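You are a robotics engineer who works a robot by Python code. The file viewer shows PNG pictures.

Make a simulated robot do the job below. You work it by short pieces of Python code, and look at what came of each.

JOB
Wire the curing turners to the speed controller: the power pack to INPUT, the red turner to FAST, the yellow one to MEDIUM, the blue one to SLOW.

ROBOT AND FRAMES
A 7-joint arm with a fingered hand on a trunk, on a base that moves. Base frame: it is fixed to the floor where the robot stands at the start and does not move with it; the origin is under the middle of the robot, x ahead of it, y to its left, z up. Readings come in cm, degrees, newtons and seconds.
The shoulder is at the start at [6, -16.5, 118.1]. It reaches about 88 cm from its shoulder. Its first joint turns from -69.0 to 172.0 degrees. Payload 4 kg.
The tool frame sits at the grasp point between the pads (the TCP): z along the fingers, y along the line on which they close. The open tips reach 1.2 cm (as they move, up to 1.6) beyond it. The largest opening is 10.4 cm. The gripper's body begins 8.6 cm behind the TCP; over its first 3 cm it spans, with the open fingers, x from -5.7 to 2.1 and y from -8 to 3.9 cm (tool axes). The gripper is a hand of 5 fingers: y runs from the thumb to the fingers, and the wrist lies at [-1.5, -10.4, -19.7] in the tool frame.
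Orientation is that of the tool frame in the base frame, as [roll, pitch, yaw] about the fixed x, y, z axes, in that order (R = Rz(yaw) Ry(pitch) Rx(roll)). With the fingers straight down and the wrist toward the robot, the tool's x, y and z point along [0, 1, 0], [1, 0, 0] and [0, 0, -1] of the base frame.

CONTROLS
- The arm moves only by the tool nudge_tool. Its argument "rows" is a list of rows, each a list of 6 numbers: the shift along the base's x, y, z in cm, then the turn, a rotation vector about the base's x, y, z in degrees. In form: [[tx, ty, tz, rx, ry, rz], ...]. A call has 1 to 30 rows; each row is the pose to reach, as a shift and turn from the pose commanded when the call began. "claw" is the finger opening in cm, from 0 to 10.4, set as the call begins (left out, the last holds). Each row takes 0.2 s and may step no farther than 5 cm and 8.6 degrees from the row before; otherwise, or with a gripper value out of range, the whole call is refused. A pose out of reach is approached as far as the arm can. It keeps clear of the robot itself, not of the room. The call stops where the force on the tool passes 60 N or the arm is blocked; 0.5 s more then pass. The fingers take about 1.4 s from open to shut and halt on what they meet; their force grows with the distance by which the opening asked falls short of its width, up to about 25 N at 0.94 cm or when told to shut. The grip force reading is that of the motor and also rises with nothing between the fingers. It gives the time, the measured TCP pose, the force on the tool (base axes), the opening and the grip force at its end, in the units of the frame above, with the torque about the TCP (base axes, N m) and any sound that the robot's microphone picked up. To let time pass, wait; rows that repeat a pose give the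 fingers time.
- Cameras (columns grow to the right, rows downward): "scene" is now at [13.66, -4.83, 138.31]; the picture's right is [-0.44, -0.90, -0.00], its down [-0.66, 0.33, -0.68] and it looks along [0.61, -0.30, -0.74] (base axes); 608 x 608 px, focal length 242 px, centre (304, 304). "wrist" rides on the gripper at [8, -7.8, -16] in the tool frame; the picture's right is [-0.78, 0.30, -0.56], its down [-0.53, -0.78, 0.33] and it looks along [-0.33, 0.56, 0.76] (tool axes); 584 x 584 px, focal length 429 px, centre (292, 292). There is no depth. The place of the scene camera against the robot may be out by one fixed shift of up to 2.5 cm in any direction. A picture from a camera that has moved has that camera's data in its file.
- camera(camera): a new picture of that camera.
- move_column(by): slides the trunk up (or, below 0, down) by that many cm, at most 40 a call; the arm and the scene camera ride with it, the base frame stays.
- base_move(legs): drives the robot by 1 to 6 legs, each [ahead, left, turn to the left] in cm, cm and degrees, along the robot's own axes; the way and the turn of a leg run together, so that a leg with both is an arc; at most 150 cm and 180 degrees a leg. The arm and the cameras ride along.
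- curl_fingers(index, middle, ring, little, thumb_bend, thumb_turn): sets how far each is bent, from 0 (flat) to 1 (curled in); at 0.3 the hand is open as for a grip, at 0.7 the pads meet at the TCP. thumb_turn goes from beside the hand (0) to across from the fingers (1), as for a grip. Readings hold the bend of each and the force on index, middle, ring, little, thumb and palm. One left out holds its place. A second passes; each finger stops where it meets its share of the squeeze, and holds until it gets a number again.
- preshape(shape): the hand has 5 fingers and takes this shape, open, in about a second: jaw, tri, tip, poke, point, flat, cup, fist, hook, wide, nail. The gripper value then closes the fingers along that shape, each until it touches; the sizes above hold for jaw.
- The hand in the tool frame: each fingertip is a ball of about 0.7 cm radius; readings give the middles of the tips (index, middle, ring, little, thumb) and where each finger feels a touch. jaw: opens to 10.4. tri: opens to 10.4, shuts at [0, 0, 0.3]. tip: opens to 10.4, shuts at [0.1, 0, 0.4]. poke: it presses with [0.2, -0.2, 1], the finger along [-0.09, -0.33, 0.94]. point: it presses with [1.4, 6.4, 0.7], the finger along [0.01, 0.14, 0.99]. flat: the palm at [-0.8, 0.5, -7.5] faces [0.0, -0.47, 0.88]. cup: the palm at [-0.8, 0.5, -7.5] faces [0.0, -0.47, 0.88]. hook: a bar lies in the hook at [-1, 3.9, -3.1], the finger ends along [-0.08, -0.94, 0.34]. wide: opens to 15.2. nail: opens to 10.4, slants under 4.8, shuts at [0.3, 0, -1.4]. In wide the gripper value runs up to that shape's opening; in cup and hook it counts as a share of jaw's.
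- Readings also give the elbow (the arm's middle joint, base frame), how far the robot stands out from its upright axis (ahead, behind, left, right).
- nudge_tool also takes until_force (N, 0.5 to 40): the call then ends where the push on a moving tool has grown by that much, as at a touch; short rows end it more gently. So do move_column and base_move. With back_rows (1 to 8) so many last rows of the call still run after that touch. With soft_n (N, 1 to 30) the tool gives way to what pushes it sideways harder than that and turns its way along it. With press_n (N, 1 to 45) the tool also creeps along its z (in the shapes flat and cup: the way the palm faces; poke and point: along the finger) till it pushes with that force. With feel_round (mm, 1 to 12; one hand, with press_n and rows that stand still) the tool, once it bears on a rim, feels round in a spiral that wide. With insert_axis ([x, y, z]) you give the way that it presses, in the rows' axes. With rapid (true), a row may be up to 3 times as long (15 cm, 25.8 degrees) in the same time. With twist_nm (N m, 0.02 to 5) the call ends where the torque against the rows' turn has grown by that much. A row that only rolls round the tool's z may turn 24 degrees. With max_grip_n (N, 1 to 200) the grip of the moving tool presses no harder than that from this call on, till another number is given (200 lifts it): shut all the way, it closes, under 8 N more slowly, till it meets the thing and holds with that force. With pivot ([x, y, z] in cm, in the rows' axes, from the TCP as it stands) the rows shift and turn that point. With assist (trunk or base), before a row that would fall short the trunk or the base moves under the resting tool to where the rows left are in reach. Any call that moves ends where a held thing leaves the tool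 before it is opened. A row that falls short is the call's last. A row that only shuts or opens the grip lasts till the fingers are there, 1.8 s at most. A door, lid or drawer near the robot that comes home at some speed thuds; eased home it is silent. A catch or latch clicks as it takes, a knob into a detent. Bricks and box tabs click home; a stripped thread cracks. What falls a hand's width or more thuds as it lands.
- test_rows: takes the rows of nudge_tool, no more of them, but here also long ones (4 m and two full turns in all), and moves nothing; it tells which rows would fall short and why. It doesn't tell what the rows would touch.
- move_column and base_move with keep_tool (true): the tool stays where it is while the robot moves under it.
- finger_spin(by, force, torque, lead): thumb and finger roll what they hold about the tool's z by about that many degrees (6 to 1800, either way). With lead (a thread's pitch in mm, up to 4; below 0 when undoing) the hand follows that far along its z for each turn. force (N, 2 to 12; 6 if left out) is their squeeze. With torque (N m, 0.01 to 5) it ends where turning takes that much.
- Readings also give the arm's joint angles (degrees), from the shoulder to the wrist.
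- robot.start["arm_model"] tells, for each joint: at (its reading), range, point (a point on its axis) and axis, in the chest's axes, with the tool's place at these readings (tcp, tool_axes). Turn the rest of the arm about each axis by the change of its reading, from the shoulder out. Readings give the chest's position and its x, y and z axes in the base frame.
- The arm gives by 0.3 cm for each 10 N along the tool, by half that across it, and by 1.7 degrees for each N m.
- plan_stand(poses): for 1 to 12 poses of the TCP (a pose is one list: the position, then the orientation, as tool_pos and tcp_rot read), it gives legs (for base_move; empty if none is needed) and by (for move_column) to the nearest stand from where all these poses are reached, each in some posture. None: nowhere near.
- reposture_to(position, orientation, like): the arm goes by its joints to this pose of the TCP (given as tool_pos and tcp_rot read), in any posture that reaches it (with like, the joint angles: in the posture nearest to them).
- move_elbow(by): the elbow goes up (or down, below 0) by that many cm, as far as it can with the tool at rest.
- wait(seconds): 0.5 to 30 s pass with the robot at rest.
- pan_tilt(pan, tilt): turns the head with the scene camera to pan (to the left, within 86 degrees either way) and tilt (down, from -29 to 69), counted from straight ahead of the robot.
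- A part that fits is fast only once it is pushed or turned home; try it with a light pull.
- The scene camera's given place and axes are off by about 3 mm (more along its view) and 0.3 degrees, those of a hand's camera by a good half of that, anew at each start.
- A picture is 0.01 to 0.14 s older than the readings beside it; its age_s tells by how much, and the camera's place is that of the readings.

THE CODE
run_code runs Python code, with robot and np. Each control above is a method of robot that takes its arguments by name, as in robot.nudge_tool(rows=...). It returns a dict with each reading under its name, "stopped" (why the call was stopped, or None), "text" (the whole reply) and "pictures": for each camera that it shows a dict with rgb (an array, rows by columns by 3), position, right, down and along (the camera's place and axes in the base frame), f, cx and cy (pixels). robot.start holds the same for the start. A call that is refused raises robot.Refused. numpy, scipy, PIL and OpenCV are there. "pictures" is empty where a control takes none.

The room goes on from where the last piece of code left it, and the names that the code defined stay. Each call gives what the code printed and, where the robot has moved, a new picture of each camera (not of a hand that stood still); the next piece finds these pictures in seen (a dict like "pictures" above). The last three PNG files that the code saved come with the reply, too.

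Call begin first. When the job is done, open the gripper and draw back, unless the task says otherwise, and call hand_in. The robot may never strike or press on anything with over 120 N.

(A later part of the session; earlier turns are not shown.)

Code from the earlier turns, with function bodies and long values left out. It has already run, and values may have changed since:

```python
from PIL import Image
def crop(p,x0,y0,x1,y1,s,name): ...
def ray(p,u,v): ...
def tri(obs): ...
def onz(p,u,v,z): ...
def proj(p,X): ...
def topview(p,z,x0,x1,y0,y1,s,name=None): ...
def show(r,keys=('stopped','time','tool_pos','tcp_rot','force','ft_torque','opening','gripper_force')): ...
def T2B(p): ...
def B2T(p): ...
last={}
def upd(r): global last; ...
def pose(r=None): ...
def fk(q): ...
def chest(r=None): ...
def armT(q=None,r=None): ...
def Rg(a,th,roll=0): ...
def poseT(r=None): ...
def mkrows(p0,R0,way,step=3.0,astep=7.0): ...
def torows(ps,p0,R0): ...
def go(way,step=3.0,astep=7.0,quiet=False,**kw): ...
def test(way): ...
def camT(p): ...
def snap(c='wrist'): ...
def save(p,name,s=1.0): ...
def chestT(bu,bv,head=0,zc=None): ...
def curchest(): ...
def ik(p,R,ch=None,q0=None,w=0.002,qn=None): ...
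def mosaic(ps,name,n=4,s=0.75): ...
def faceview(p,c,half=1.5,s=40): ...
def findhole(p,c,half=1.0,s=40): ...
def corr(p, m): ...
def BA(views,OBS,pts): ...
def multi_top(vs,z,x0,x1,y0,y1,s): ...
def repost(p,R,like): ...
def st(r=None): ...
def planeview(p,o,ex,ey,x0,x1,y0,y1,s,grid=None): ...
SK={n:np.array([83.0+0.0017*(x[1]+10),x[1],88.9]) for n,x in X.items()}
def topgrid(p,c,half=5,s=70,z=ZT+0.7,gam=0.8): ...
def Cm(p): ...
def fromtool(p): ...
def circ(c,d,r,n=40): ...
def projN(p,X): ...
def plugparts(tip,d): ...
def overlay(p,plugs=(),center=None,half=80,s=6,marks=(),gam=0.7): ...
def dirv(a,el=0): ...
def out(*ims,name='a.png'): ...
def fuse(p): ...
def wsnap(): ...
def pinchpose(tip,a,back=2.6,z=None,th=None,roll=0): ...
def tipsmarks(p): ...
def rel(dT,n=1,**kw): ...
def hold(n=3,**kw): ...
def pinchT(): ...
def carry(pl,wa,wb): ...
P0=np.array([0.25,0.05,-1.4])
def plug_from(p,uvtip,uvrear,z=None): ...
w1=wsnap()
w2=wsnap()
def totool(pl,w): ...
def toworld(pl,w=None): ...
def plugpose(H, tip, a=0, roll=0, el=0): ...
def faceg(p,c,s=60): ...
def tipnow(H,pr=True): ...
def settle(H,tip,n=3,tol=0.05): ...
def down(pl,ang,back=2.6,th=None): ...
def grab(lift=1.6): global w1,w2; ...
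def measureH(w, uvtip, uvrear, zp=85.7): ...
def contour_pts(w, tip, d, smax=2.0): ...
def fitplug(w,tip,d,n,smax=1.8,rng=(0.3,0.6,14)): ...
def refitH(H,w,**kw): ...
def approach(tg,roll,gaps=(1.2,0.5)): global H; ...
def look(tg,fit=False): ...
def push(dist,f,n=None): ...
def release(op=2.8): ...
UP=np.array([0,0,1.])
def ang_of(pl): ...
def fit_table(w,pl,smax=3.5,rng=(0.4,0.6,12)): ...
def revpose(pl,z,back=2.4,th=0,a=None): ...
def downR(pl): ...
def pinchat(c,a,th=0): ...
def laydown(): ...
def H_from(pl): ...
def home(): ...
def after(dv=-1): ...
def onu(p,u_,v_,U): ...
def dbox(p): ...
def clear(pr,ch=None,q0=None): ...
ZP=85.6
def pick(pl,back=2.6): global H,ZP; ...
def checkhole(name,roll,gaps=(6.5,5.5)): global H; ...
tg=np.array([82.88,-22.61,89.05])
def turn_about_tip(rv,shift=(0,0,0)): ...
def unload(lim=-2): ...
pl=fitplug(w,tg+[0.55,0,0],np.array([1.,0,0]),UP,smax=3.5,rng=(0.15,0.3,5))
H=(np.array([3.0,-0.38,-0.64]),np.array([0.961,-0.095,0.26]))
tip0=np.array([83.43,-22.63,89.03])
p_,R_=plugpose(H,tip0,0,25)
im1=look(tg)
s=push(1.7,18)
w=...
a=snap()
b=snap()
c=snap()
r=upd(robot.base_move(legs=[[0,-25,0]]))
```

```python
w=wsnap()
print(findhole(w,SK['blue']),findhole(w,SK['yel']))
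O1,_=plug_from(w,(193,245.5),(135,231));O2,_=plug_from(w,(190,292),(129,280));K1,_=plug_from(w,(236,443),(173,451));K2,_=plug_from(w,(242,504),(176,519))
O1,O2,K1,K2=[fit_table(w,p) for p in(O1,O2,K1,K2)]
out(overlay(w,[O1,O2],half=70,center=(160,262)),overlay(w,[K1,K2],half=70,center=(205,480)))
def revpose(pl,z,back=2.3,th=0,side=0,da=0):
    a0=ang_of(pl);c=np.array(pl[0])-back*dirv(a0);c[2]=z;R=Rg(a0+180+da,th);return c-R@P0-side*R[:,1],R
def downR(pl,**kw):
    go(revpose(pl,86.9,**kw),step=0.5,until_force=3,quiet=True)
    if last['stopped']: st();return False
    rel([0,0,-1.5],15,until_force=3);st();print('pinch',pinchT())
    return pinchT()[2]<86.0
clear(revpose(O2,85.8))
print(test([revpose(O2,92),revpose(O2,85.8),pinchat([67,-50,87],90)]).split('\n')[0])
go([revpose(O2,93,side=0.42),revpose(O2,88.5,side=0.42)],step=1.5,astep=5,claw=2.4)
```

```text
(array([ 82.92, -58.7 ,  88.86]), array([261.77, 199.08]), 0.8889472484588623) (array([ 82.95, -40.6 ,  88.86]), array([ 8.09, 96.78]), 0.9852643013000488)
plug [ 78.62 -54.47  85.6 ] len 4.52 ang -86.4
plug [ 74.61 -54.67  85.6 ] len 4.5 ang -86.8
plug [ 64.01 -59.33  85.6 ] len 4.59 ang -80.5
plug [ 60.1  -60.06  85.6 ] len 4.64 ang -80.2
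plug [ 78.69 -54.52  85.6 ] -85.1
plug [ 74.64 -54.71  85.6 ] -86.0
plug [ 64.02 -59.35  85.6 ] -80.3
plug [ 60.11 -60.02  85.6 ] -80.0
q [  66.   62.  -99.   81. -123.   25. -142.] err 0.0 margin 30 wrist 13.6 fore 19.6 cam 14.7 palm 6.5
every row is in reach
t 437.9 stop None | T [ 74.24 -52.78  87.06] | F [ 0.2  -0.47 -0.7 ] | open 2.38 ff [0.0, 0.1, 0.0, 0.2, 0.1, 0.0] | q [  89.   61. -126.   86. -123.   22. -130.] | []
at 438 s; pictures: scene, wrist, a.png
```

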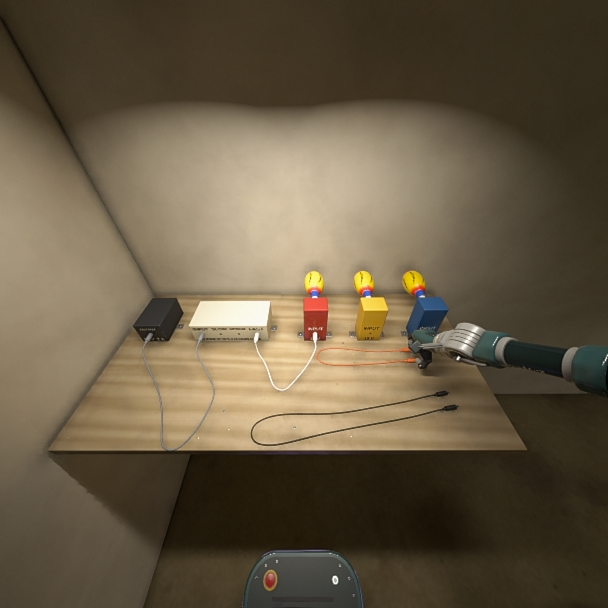

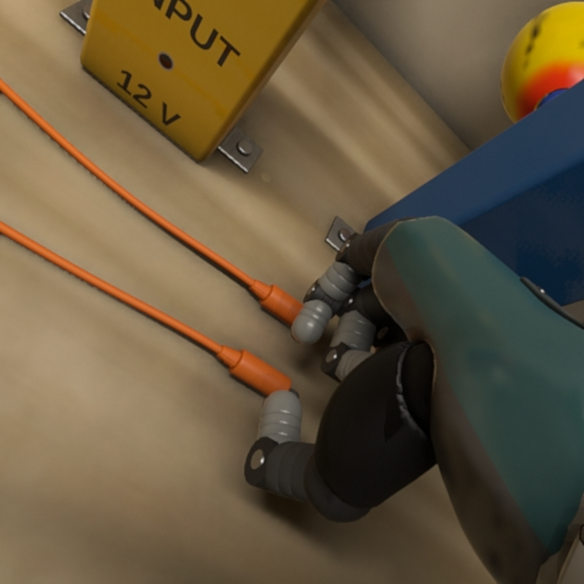

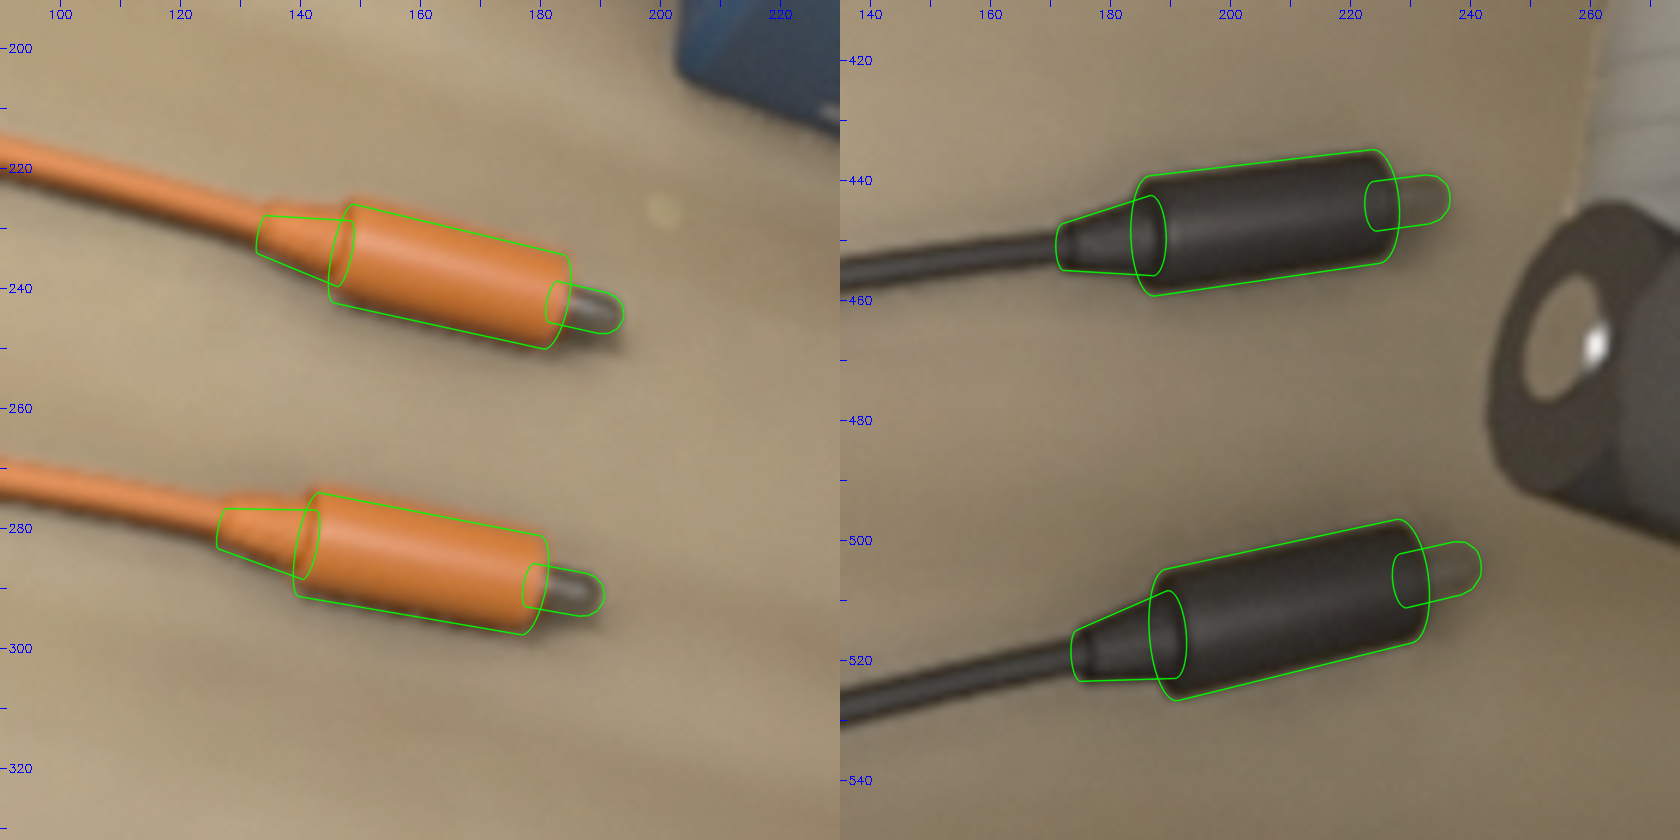

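```python
w=wsnap()
if downR(O2,side=0.42):
    grab()
    if last['finger forces'][0]>3:
        go([pinchat([67.7,-51.5,87.3],97)],step=0.8,astep=4)
        laydown()
        go([pinchat([69,-56,95],85)],step=2,astep=5)
        w=wsnap();out(topgrid(w,[72,-50],half=12,s=40,z=ZP))
```

```text
t 442.8 stop stopped in row 15: the force on the tool changed by as much as was asked; the commanded pose now lies on the row's line, as far along as the tool got | T [ 73.81 -52.88  84.38] | F [0.1  0.02 0.4 ] | open 2.44 ff [0.8, 0.0, 0.0, 0.0, 0.0, 0.0] | q [  83.   61. -122.   84. -127.   20. -128.] | ['touch: [[0.58, 1.56, -0.67], -, -, -, -]', "stopped in row 15: the force on the tool changed by as much as was asked; the commanded pose now lies on the row's line, as far along as the tool got"]
pinch [ 73.85 -52.63  85.78]
t 445.4 stop None | T [ 73.9  -52.83  84.3 ] | F [ 0.73 -0.04  2.62] | open 0.85 ff [8.0, 0.0, 0.1, 0.0, 4.7, 0.0] | q [  83.   61. -122.   84. -127.   20. -128.] | ['touch: [[0.51, 0.98, -1.12], -, -, -, [0.21, -0.8, -1.41]]']
t 447.5 stop None | T [ 73.87 -52.81  85.78] | F [-0.17 -0.02 -0.25] | open 0.82 ff [4.1, 0.1, 0.1, 0.0, 4.0, 0.0] | q [  86.   62. -123.   86. -125.   22. -130.] | ['touch: [[0.32, 0.6, -1.37], -, -, -, [0.22, -0.81, -1.35]]']
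t 450.8 stop None | T [ 73.87 -52.82  85.78] | F [ 0.16 -0.12 -0.19] | open 0.51 ff [23.1, 0.1, 0.0, 0.1, 22.1, 0.0] | q [  86.   62. -123.   86. -125.   22. -130.] | ['touch: [[0.29, 0.46, -1.34], -, -, -, [0.3, -0.69, -1.47]]']
t 452.8 stop None | T [ 67.68 -51.65  85.9 ] | F [ 0.3  -0.45 -0.1 ] | open 0.51 ff [23.1, 0.1, 0.1, 0.0, 22.0, 0.0] | q [  82.   71. -119.   99. -138.   25. -124.] | ['touch: [[0.33, 0.5, -1.33], -, -, -, [0.34, -0.82, -1.37]]']
t 455.5 stop stopped in row 11: the force on the tool changed by as much as was asked; the commanded pose now lies on the row's line, as far along as the tool got | T [ 67.66 -51.66  84.38] | F [ 1.24 -0.55  0.  ] | open 0.56 ff [24.1, 0.0, 0.0, 0.1, 22.6, 0.0] | q [  79.   70. -118.   97. -141.   24. -122.] | ['touch: [[0.34, 0.49, -1.28], -, -, -, [0.34, -0.8, -1.49]]', "stopped in row 11: the force on the tool changed by as much as was asked; the commanded pose now lies on the row's line, as far along as the tool got"]
pinch [ 67.68 -51.4   85.78]
t 459.2 stop None | T [ 67.77 -51.59  88.35] | F [ 0.08  0.12 -0.6 ] | open 2.43 ff [0.1, 0.0, 0.1, 0.0, 0.0, 0.1] | q [  86.   73. -119.  102. -133.   28. -129.] | []
t 460.5 stop None | T [ 68.89 -56.36  93.6 ] | F [ 0.35 -1.15  0.2 ] | open 2.43 ff [0.0, 0.0, 0.0, 0.1, 0.0, 0.1] | q [  92.   78. -116.  102. -125.   37. -131.] | []
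at 460 s; pictures: scene, wrist, a.png
```

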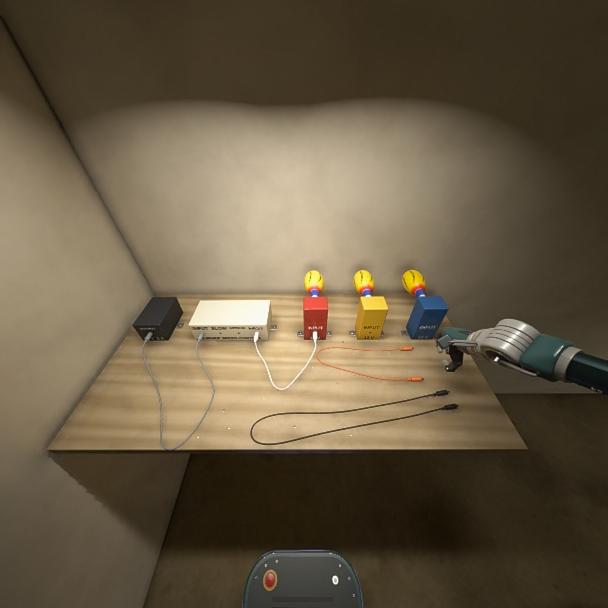

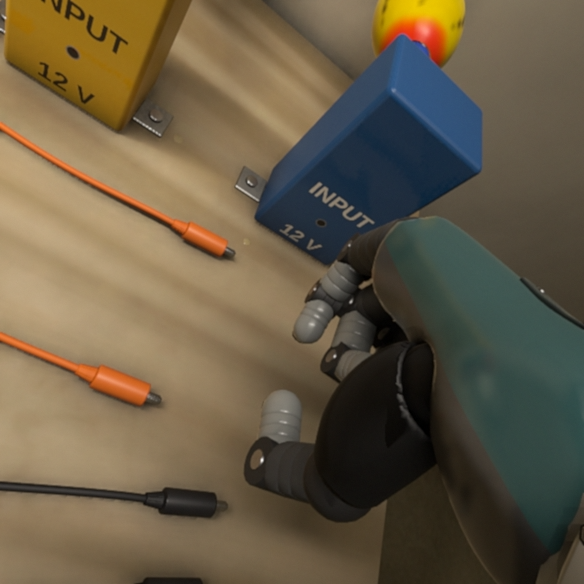

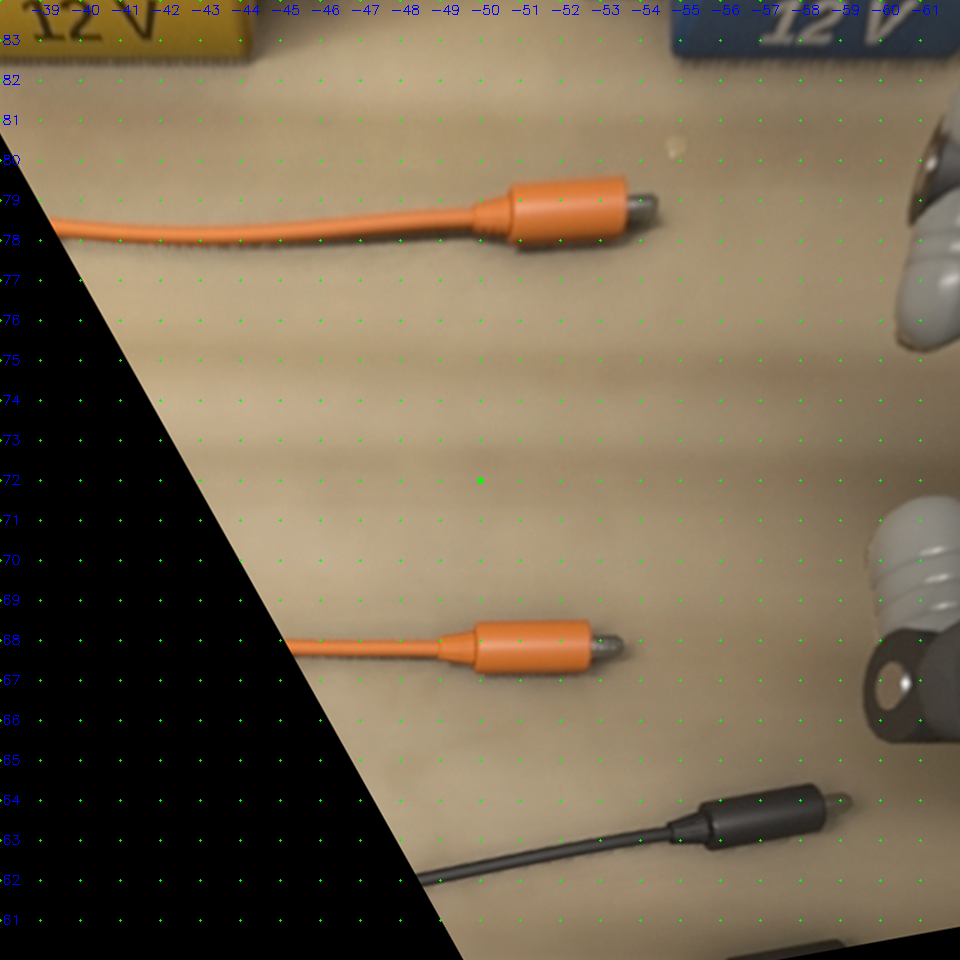

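```python
O1=fit_table(w,([78.85,-54.4,ZP],dirv(-86)));O2=fit_table(w,([67.85,-53.6,ZP],dirv(-90)))
print(test([revpose(O1,92,da=-16),revpose(O1,85.8,da=-16),pinchat([72,-46.5,87],124)]).split('\n')[0])
clear(pinchpose([73.6,-48.5,0],-55,z=85.8))
go([revpose(O1,95,da=-16,side=0.3)],step=1.5,astep=5,until_force=4)
go([revpose(O1,88.5,da=-16,side=0.3)],step=1,until_force=3)
```

```text
plug [ 78.5  -54.51  85.6 ] -87.9
plug [ 67.85 -53.6   85.6 ] -89.6
would fall short: row 4 (row 4: joint 7 at its end (1 is at the shoulder); short by 1.6 cm and 9.0 degrees; another posture of the arm reaches the last pose; with assist the robot looks for a place from which the rows are in reach)
q [  77.   26. -114.   57.  -98.   96.    5.] err 0.0 margin 19 wrist 1.3 fore 7.1 cam 1.1 palm 3.1
t 464.9 stop None | T [ 78.05 -52.41  93.54] | F [-0.94  0.1   0.2 ] | open 2.43 ff [0.0, 0.0, 0.0, 0.0, 0.0, 0.0] | q [  89.   60. -113.   89. -128.   43. -115.] | []
t 468.0 stop None | T [ 77.94 -52.38  87.16] | F [-1.31 -0.08 -0.5 ] | open 2.43 ff [0.1, 0.0, 0.0, 0.0, 0.0, 0.1] | q [  81.   56. -114.   82. -133.   36. -109.] | []
at 468 s; pictures: scene, wrist
```

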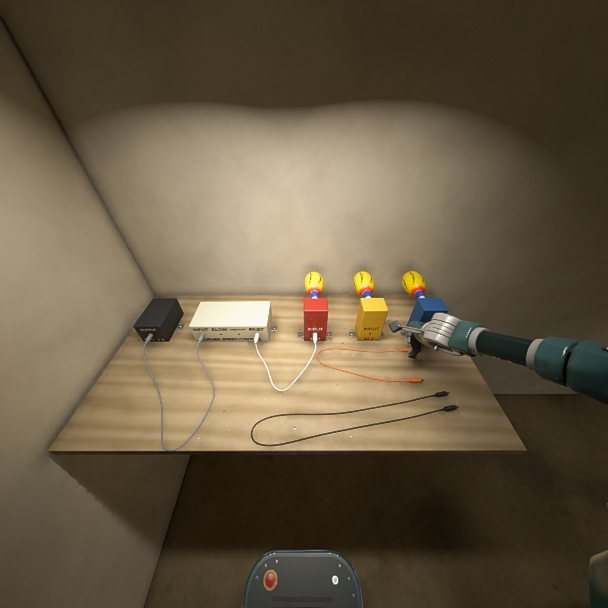

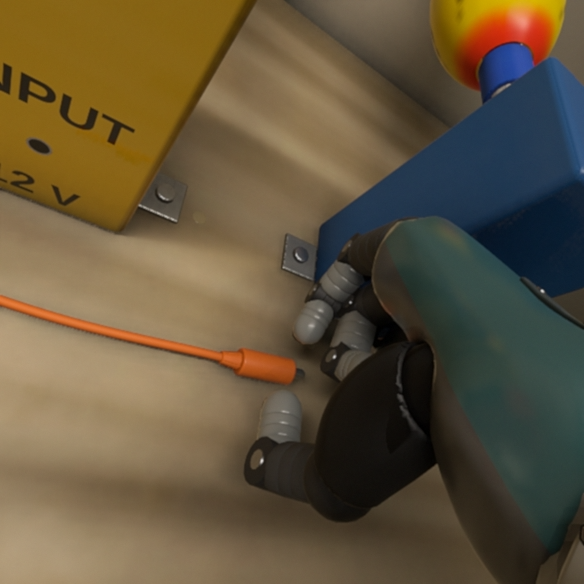

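```python
w=wsnap();O1,_=plug_from(w,(305,376),(222,357));O1=fit_table(w,O1,rng=(0.1,0.1,3))
im1=overlay(w,[O1],half=70)
if downR(O1,da=-16,side=0.25):
    grab()
    out(im1,overlay(w2,[carry(O1,w1,w2)],half=70))
```

```text
plug [ 78.78 -54.6   85.6 ] len 4.62 ang -86.9
plug [ 78.79 -54.59  85.6 ] -86.8
t 472.9 stop stopped in row 15: the force on the tool changed by as much as was asked; the commanded pose now lies on the row's line, as far along as the tool got | T [ 78.57 -52.33  84.32] | F [ 0.29 -0.86  2.1 ] | open 2.37 ff [1.5, 0.0, 0.0, 0.0, 0.0, 0.0] | q [  78.   53. -114.   77. -133.   32. -110.] | ['touch: [[0.6, 1.47, -0.64], -, -, -, -]', "stopped in row 15: the force on the tool changed by as much as was asked; the commanded pose now lies on the row's line, as far along as the tool got"]
pinch [ 78.68 -52.1   85.72]
t 475.6 stop None | T [ 78.38 -52.35  84.29] | F [ 0.71 -0.65  3.26] | open 0.88 ff [6.7, 0.0, 0.1, 0.0, 4.1, 0.0] | q [  78.   53. -114.   77. -134.   32. -109.] | ['touch: [[0.41, 0.96, -1.09], -, -, -, [0.44, -0.78, -1.41]]']
t 477.0 stop None | T [ 78.35 -52.27  85.81] | F [-0.1  -0.27 -0.07] | open 0.83 ff [4.0, 0.0, 0.1, 0.1, 4.1, 0.0] | q [  79.   54. -114.   79. -132.   34. -111.] | ['touch: [[0.33, 0.65, -1.29], -, -, -, [0.39, -0.83, -1.37]]']
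t 480.3 stop None | T [ 78.35 -52.27  85.8 ] | F [-0.02  0.06 -0.08] | open 0.64 ff [22.1, 0.1, 0.0, 0.0, 21.5, 0.0] | q [  79.   54. -114.   79. -132.   34. -111.] | ['touch: [[0.35, 0.56, -1.25], -, -, -, [0.41, -0.7, -1.53]]']
at 480 s; pictures: scene, wrist, a.png
```

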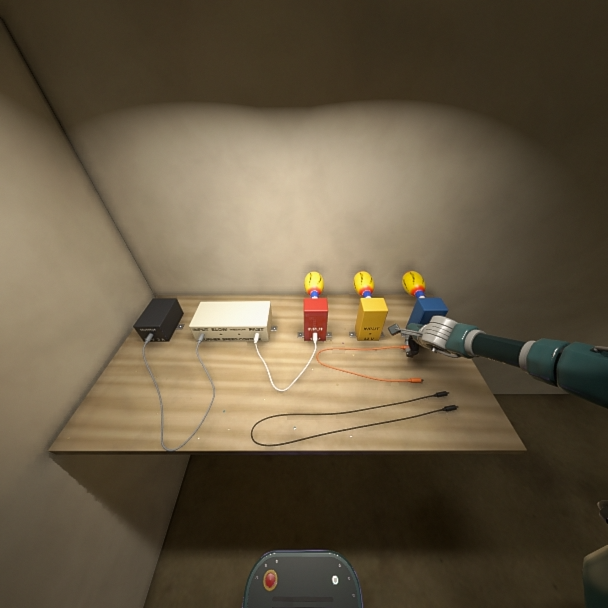

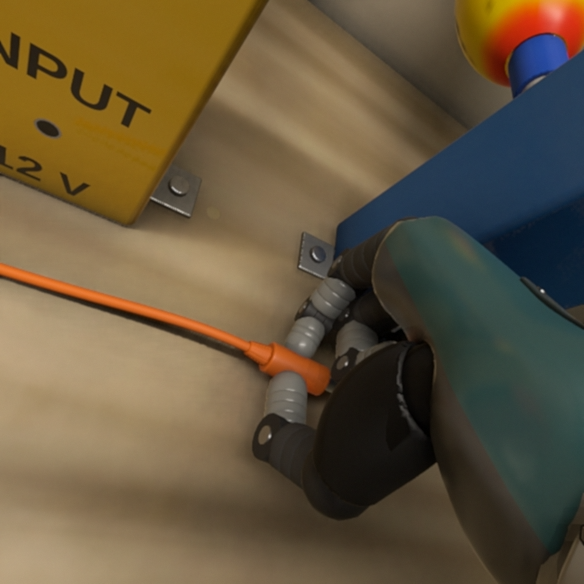

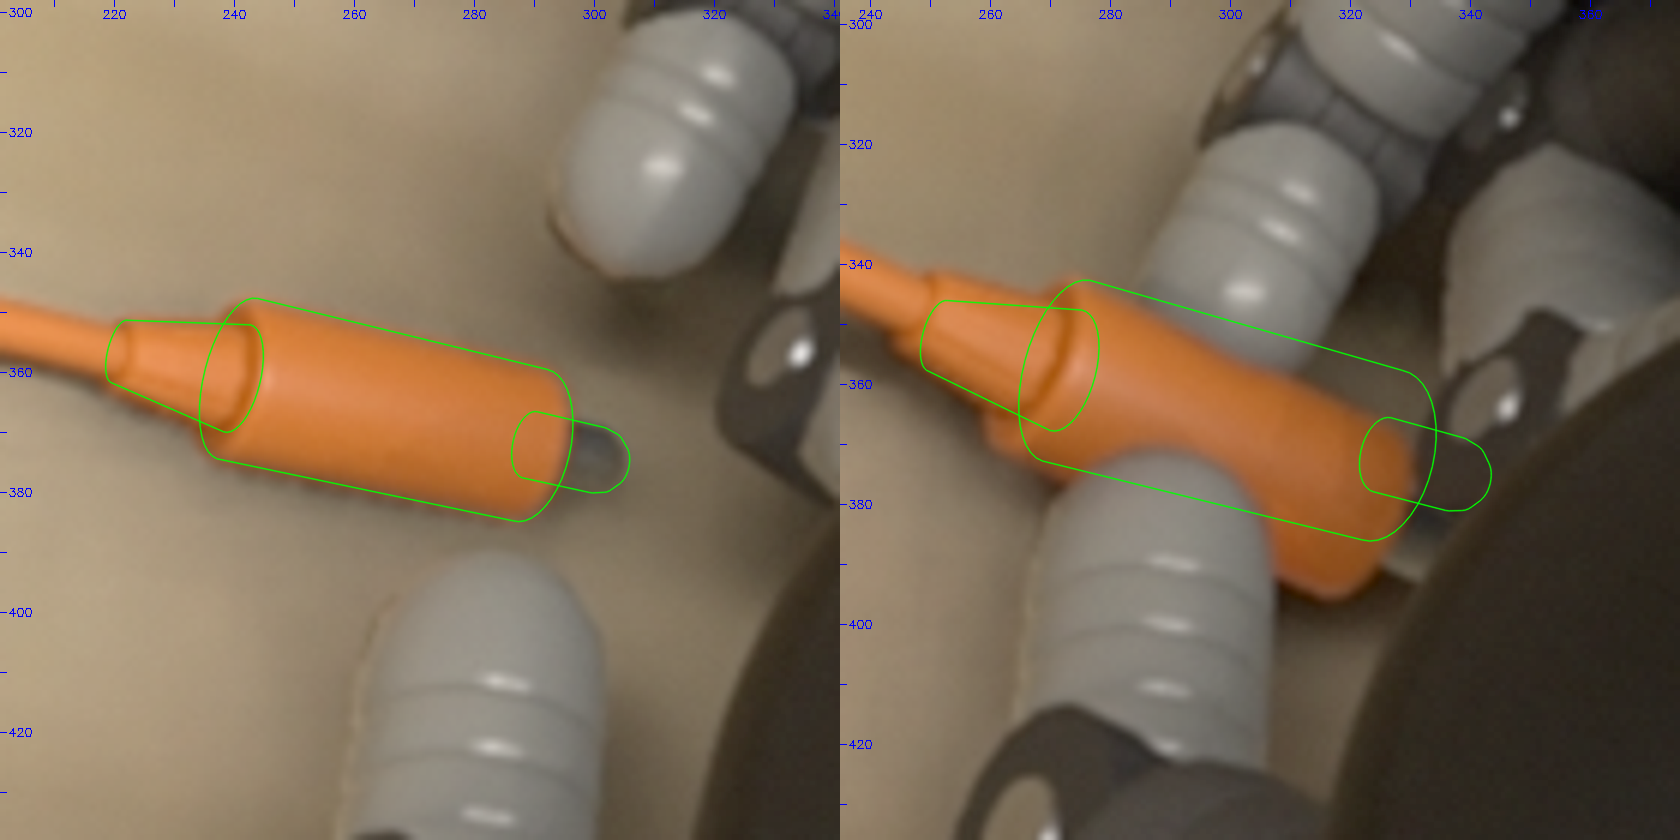

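```python
for aend in (120,135,150,165):
    way=[pinchat([73,-52,90],85),pinchat([68,-45,101],100),pinchat([66,-20,103],115),pinchat([68,0,99],aend),pinchat([70,1,86],aend)]
    print(aend,test(way).split('\n')[0][:200]);print(ik(*way[-1])[:3])
```

```text
120 every row is in reach
(array([  71.23,    3.51, -106.94,   77.19, -142.57,   49.12, -110.97]), np.float64(0.0002858754800338142), np.float64(21.425535499033572))
135 every row is in reach
(array([  72.61,    5.24, -107.95,   75.5 , -132.77,   38.11, -130.77]), np.float64(0.00015135422784445291), np.float64(28.23701435314854))
150 every row is in reach
(array([  77.02,    4.19, -114.22,   71.45, -110.45,   26.55, -157.49]), np.float64(0.0007204660788687088), np.float64(14.508417825865905))
165 would fall short: row 6, 7 (row 6: joint 7 at its end (1 is at the shoulder); short by 2.2 cm and 5.0 degrees; another posture of the arm reaches the last pose; with assist the robot looks for a place
(array([  87.06,   -1.55, -131.91,   72.17,  -90.02,   11.36, -172.  ]), np.float64(1.978706029480719), np.float64(5.820626824970532e-08))
at 480 s; pictures: scene, wrist
```

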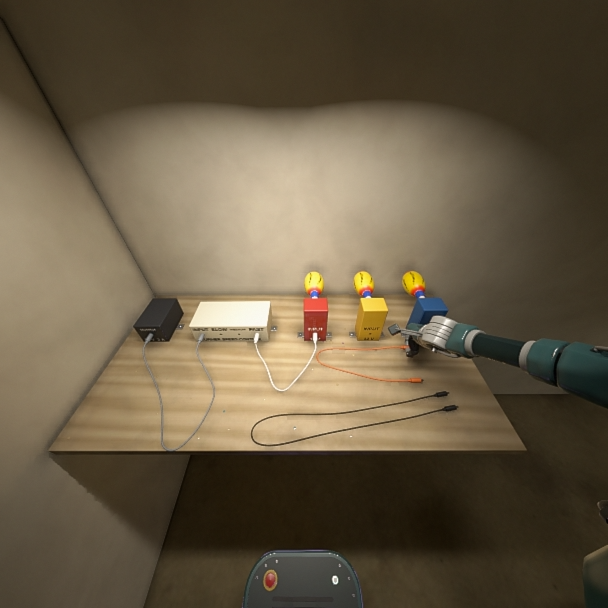

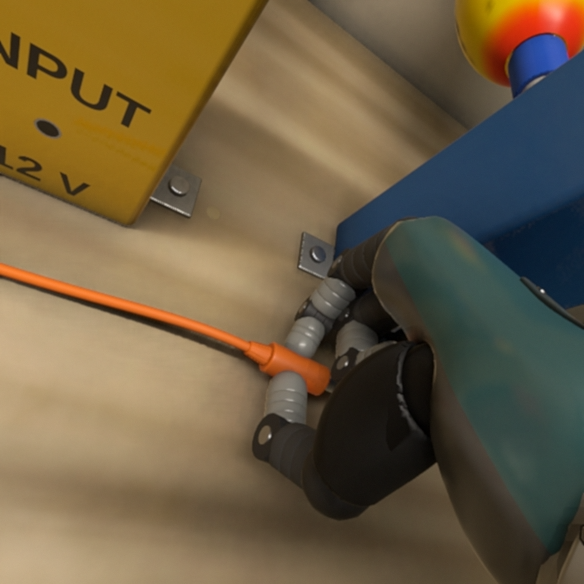

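```python
go([pinchat([74,-52,90],85),pinchat([70,-48,102],100)],step=1.2,astep=4)
s1=snap('scene')
go([pinchat([69,-33,105],110)],step=1.2,astep=4)
s2=snap('scene')
def sc_crop(p,x0=130,y0=250,x1=480,y1=470,s=2.6):
    return np.array(Image.fromarray(np.asarray(p['rgb']).astype('uint8')).crop((x0,y0,x1,y1)).resize((int((x1-x0)*s),int((y1-y0)*s)),Image.BICUBIC))
out(sc_crop(s1),sc_crop(s2))
```

```text
t 484.2 stop None | T [ 70.03 -48.4  100.58] | F [-0.06 -0.22 -0.5 ] | open 0.64 ff [22.4, 0.0, 0.0, 0.0, 21.3, 0.0] | q [  98.   74. -113.  108. -114.   42. -145.] | ['touch: [[0.27, 0.5, -1.27], -, -, -, [0.26, -0.65, -1.41]]']
t 487.3 stop None | T [ 68.96 -33.15 103.69] | F [-0.36 -0.69 -0.7 ] | open 0.64 ff [22.6, 0.0, 0.0, 0.0, 21.3, 0.0] | q [  99.   60. -111.  117. -120.   49. -130.] | ['touch: [[0.19, 0.49, -1.29], -, -, -, [0.3, -0.75, -1.4]]']
at 487 s; pictures: scene, wrist, a.png
```

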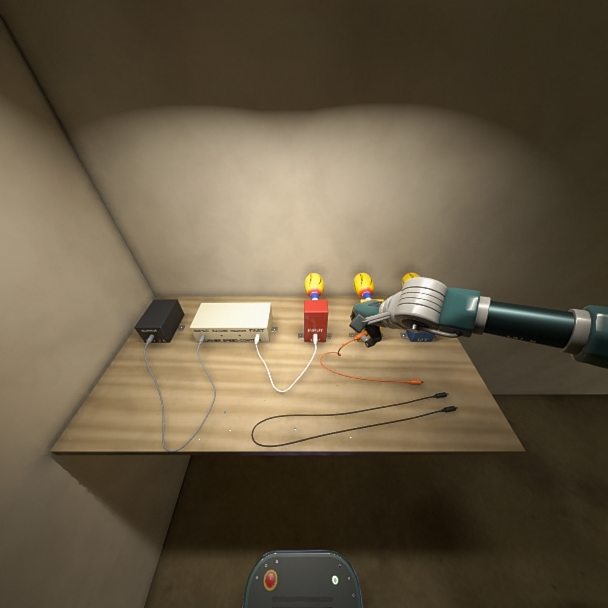

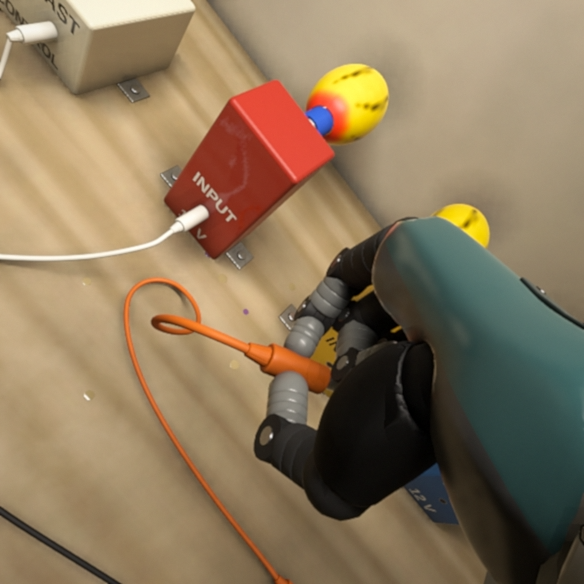

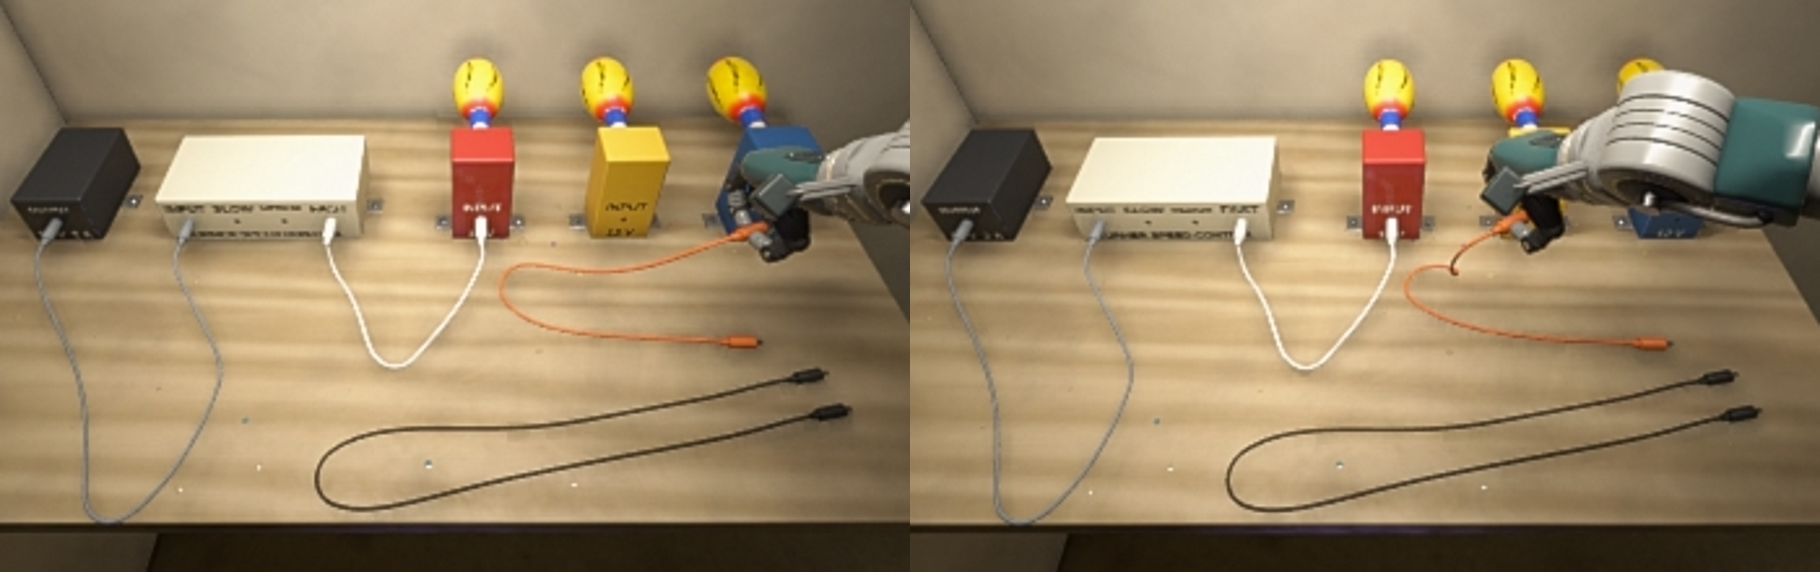

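```python
go([pinchat([69,-15,107],125)],step=1.2,astep=4)
s1=snap('scene')
go([pinchat([69,-2,102],140),pinchat([70,0.5,92],148)],step=1.2,astep=4,until_force=4)
s2=snap('scene')
out(sc_crop(s1),sc_crop(s2))
```

```text
t 491.4 stop None | T [ 69.23 -15.22 105.49] | F [-0.31  0.03  0.1 ] | open 0.64 ff [23.3, 0.0, 0.1, 0.0, 21.9, 0.0] | q [  98.   34. -105.  110. -117.   52. -127.] | ['touch: [[0.19, 0.5, -1.18], -, -, -, [0.3, -0.7, -1.45]]']
t 501.5 stop None | T [70.1   0.26 90.34] | F [-0.43 -0.4  -0.6 ] | open 0.64 ff [23.6, 0.0, 0.1, 0.1, 22.2, 0.1] | q [  82.    8. -110.   80. -112.   33. -152.] | ['touch: [[0.27, 0.45, -1.24], -, -, -, [0.31, -0.7, -1.37]]']
at 502 s; pictures: scene, wrist, a.png
```

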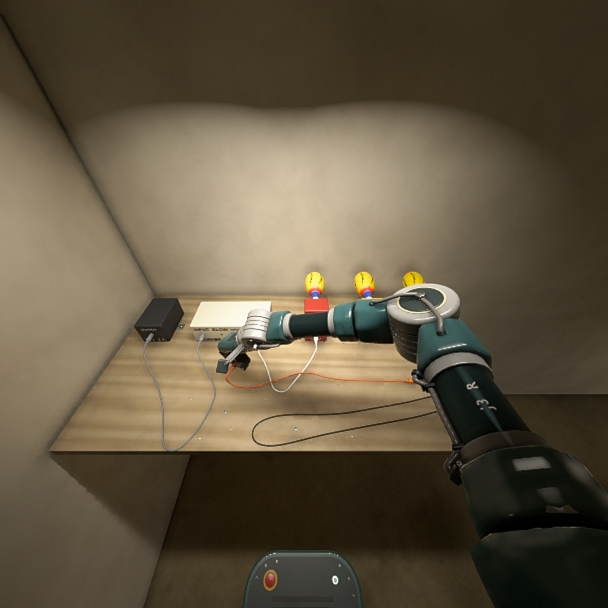

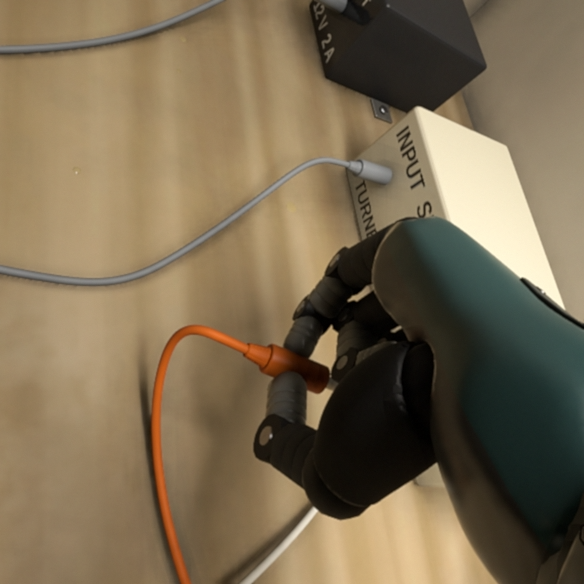

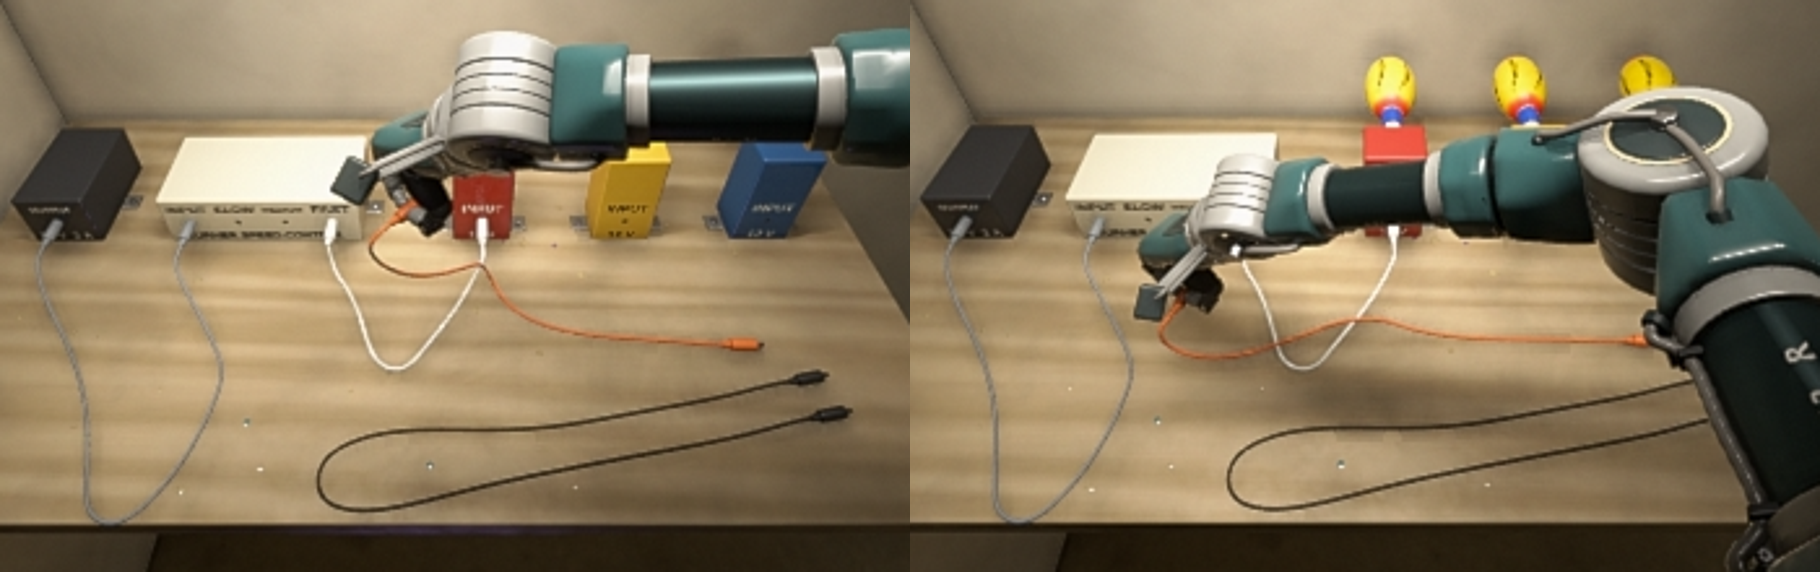

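```python
go([pinchat([69.7,1.5,87.5],148)],step=0.8,astep=4,until_force=3)
rel([0,0,-2.5],14,until_force=2);st();print('pinch',pinchT())
hold(6,claw=3.2);rel([0,0,5],6);st()
go([pinchat([68,-2,97],100)],step=2,astep=6)
w=wsnap();out(topgrid(w,[69,1],half=10,s=45,z=ZP))
```

```text
t 503.8 stop None | T [70.03  1.35 86.24] | F [ 0.54  0.32 -0.2 ] | open 0.64 ff [24.0, 0.1, 0.0, 0.1, 22.2, 0.0] | q [  78.    4. -112.   74. -116.   30. -151.] | ['touch: [[0.34, 0.49, -1.25], -, -, -, [0.29, -0.71, -1.39]]']
t 507.0 stop stopped in row 13: the force on the tool changed by as much as was asked; the commanded pose now lies on the row's line, as far along as the tool got | T [69.97  1.41 84.39] | F [0.4 0.5 0.6] | open 0.66 ff [25.5, 0.0, 0.1, 0.0, 22.9, 0.0] | q [  76.    4. -112.   72. -116.   29. -152.] | ['touch: [[0.33, 0.47, -1.2], -, -, -, [0.51, -0.8, -1.38]]', "stopped in row 13: the force on the tool changed by as much as was asked; the commanded pose now lies on the row's line, as far along as the tool got"]
pinch [69.78  1.59 85.79]
t 510.9 stop None | T [69.91  1.43 89.44] | F [ 0.2  -0.47 -0.4 ] | open 3.26 ff [0.0, 0.0, 0.0, 0.0, 0.0, 0.0] | q [  81.    6. -111.   78. -114.   33. -151.] | []
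t 513.4 stop None | T [68.05 -2.21 95.47] | F [-0.57 -0.22  0.1 ] | open 3.26 ff [0.0, 0.0, 0.0, 0.0, 0.0, 0.0] | q [  81.    7. -102.   95. -138.   74.  -91.] | []
at 513 s; pictures: scene, wrist, a.png
```

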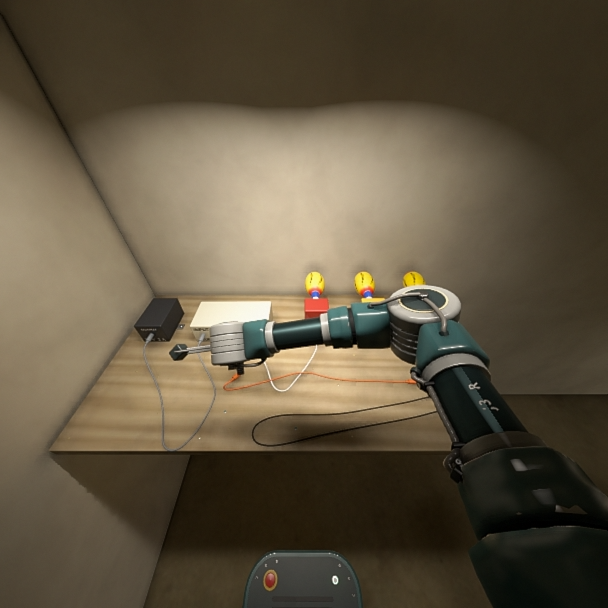

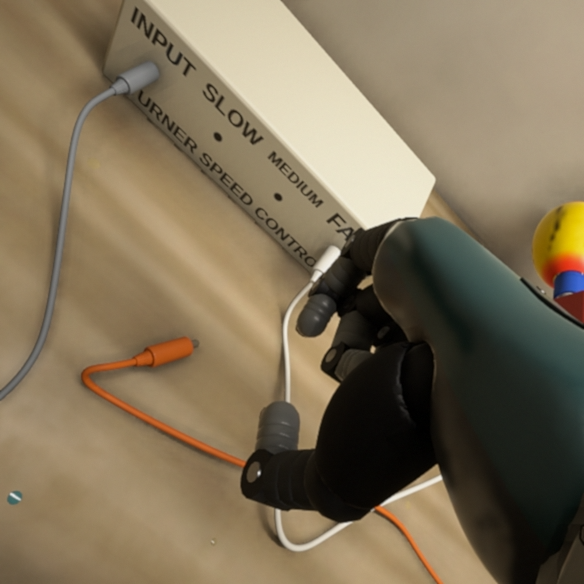

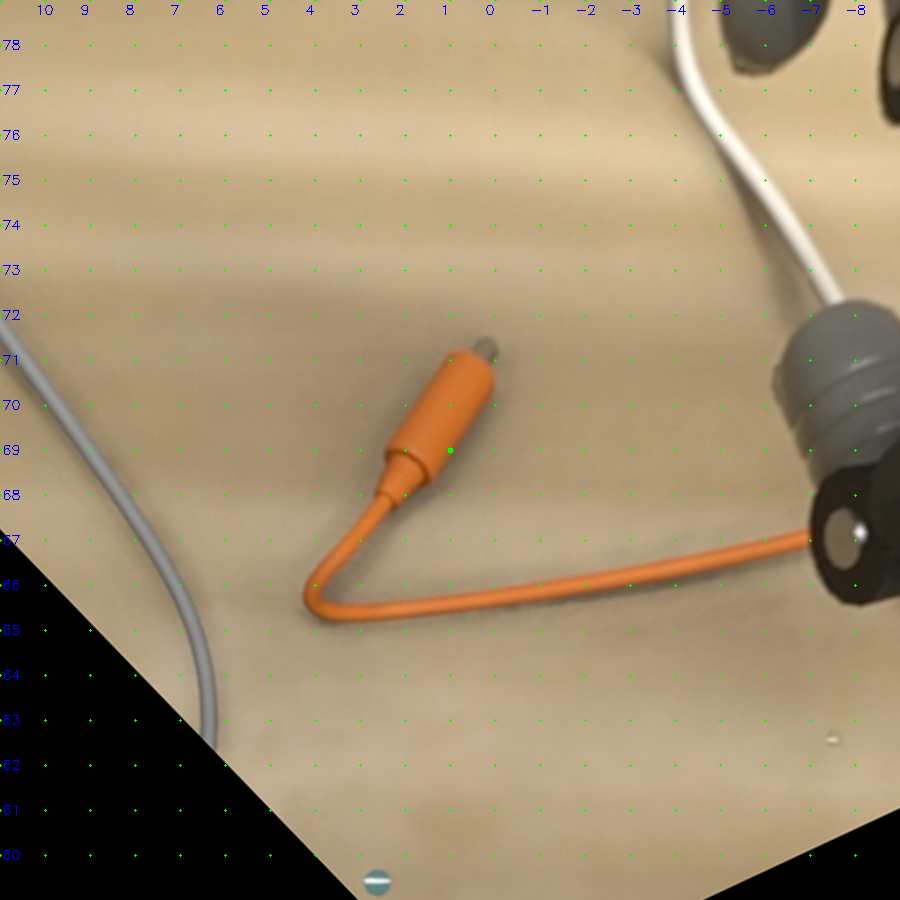

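```python
vs=[w]
go([pinchat([66,-3,98],40,10)],step=2,astep=6,claw=2.4);vs.append(wsnap())
r=upd(robot.base_move(legs=[[1,14,0]],keep_tool=True));st();print(B2T(r['robot x, y, heading'][:2]+[0]))
go([pinchat([65,1,96],-10,15)],step=2,astep=6);vs.append(wsnap())
go([pinchpose([71.45,0.05,0],-33,z=90.5)],step=2,astep=6);vs.append(wsnap())
O1=(np.array([71.45,0.05,85.55]),dirv(-33,-8))
out(*[overlay(v,[O1],half=55,s=4) for v in vs])
```

```text
t 516.0 stop None | T [65.84 -3.12 96.64] | F [ 0.37  1.61 -0.4 ] | open 2.42 ff [0.0, 0.0, 0.0, 0.0, 0.0, 0.0] | q [  76.   -4.  -96.   88. -134.  109.  -38.] | []
t 519.4 stop None | T [65.82 -3.53 96.63] | F [-0.25  0.66 -0.2 ] | open 2.42 ff [0.0, 0.0, 0.0, 0.0, 0.0, 0.0] | q [  77.   19.  -98.  110. -136.  107.  -37.] | []
[17.02 -4.09  0.  ]
t 522.4 stop None | T [65.21  1.14 94.63] | F [-0.39 -0.08  0.2 ] | open 2.42 ff [0.1, 0.1, 0.0, 0.0, 0.1, 0.0] | q [  80.   -2. -104.   83. -107.  114.   11.] | []
t 523.8 stop None | T [69.39  1.56 88.96] | F [-0.52 -0.93  0.  ] | open 2.42 ff [0.1, 0.0, 0.1, 0.0, 0.0, 0.1] | q [  72.  -10. -101.   52. -108.  112.   12.] | []
at 524 s; pictures: scene, wrist, a.png
```

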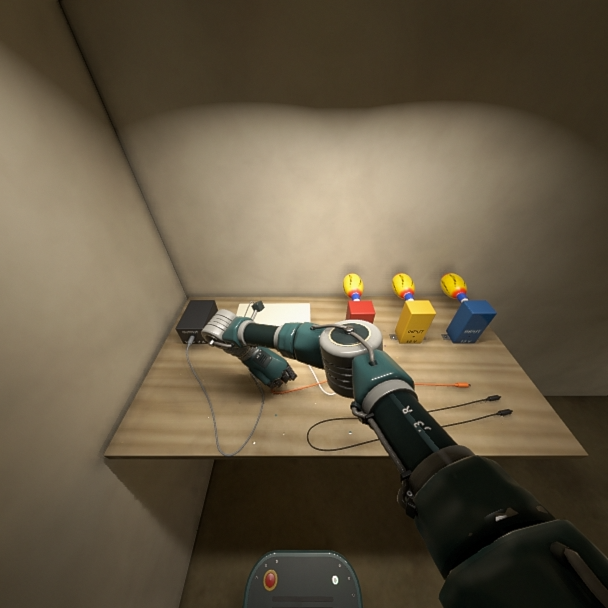

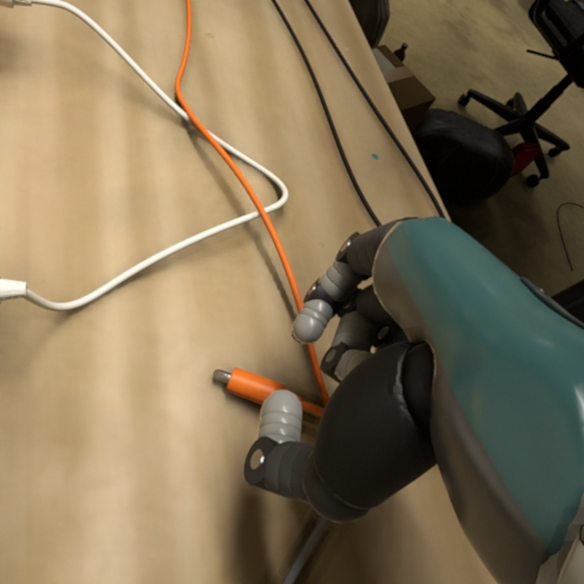

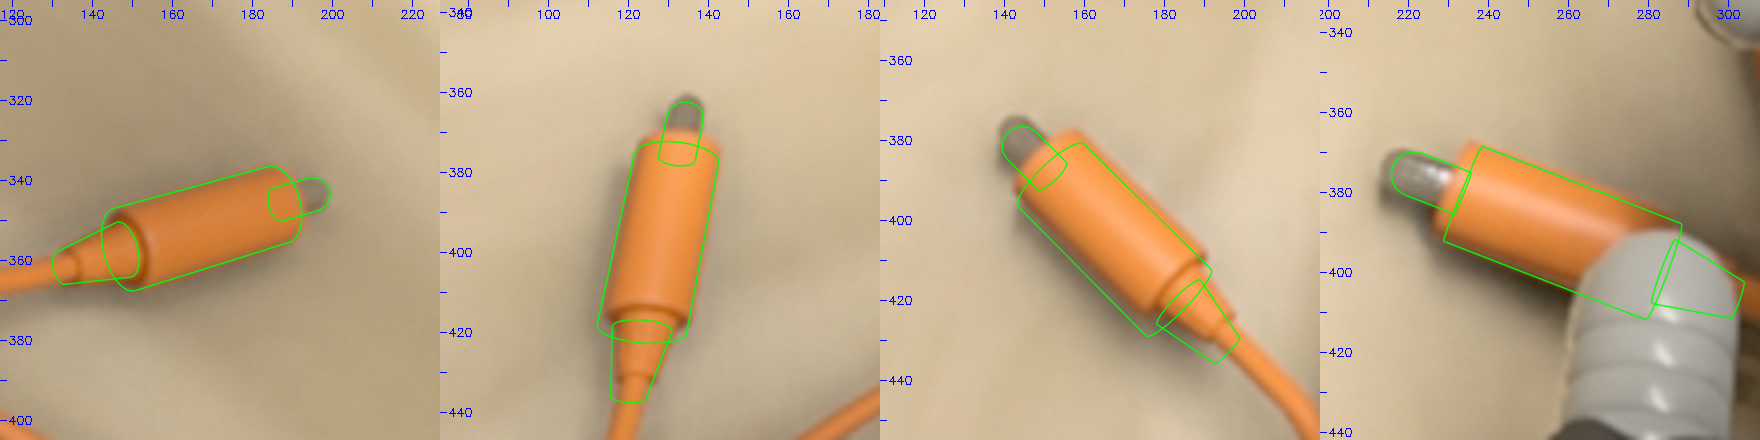

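```python
a,e=tri([(vs[0],199,343),(vs[1],135,360.7),(vs[2],140,375),(vs[3],213.5,373)]);print(a,e)
b,e=tri([(vs[0],133.5,361.5),(vs[1],121.8,432),(vs[2],193.5,426.5)]);print(b,e)
d=a-b;print(np.linalg.norm(d),np.degrees(np.arcsin(d[2]/np.linalg.norm(d))));O1=(a,d/np.linalg.norm(d));print(ang_of(O1))
out(*[overlay(v,[O1],half=55,s=4) for v in vs])
```

```text
[71.57 -0.05 85.43] [0.08, 0.05, 0.1, 0.03]
[67.74  2.38 86.09] [0.15, 0.02, 0.14]
4.582418480675551 -8.35556081240158
-32.541296936897744
at 524 s; pictures: a.png
```

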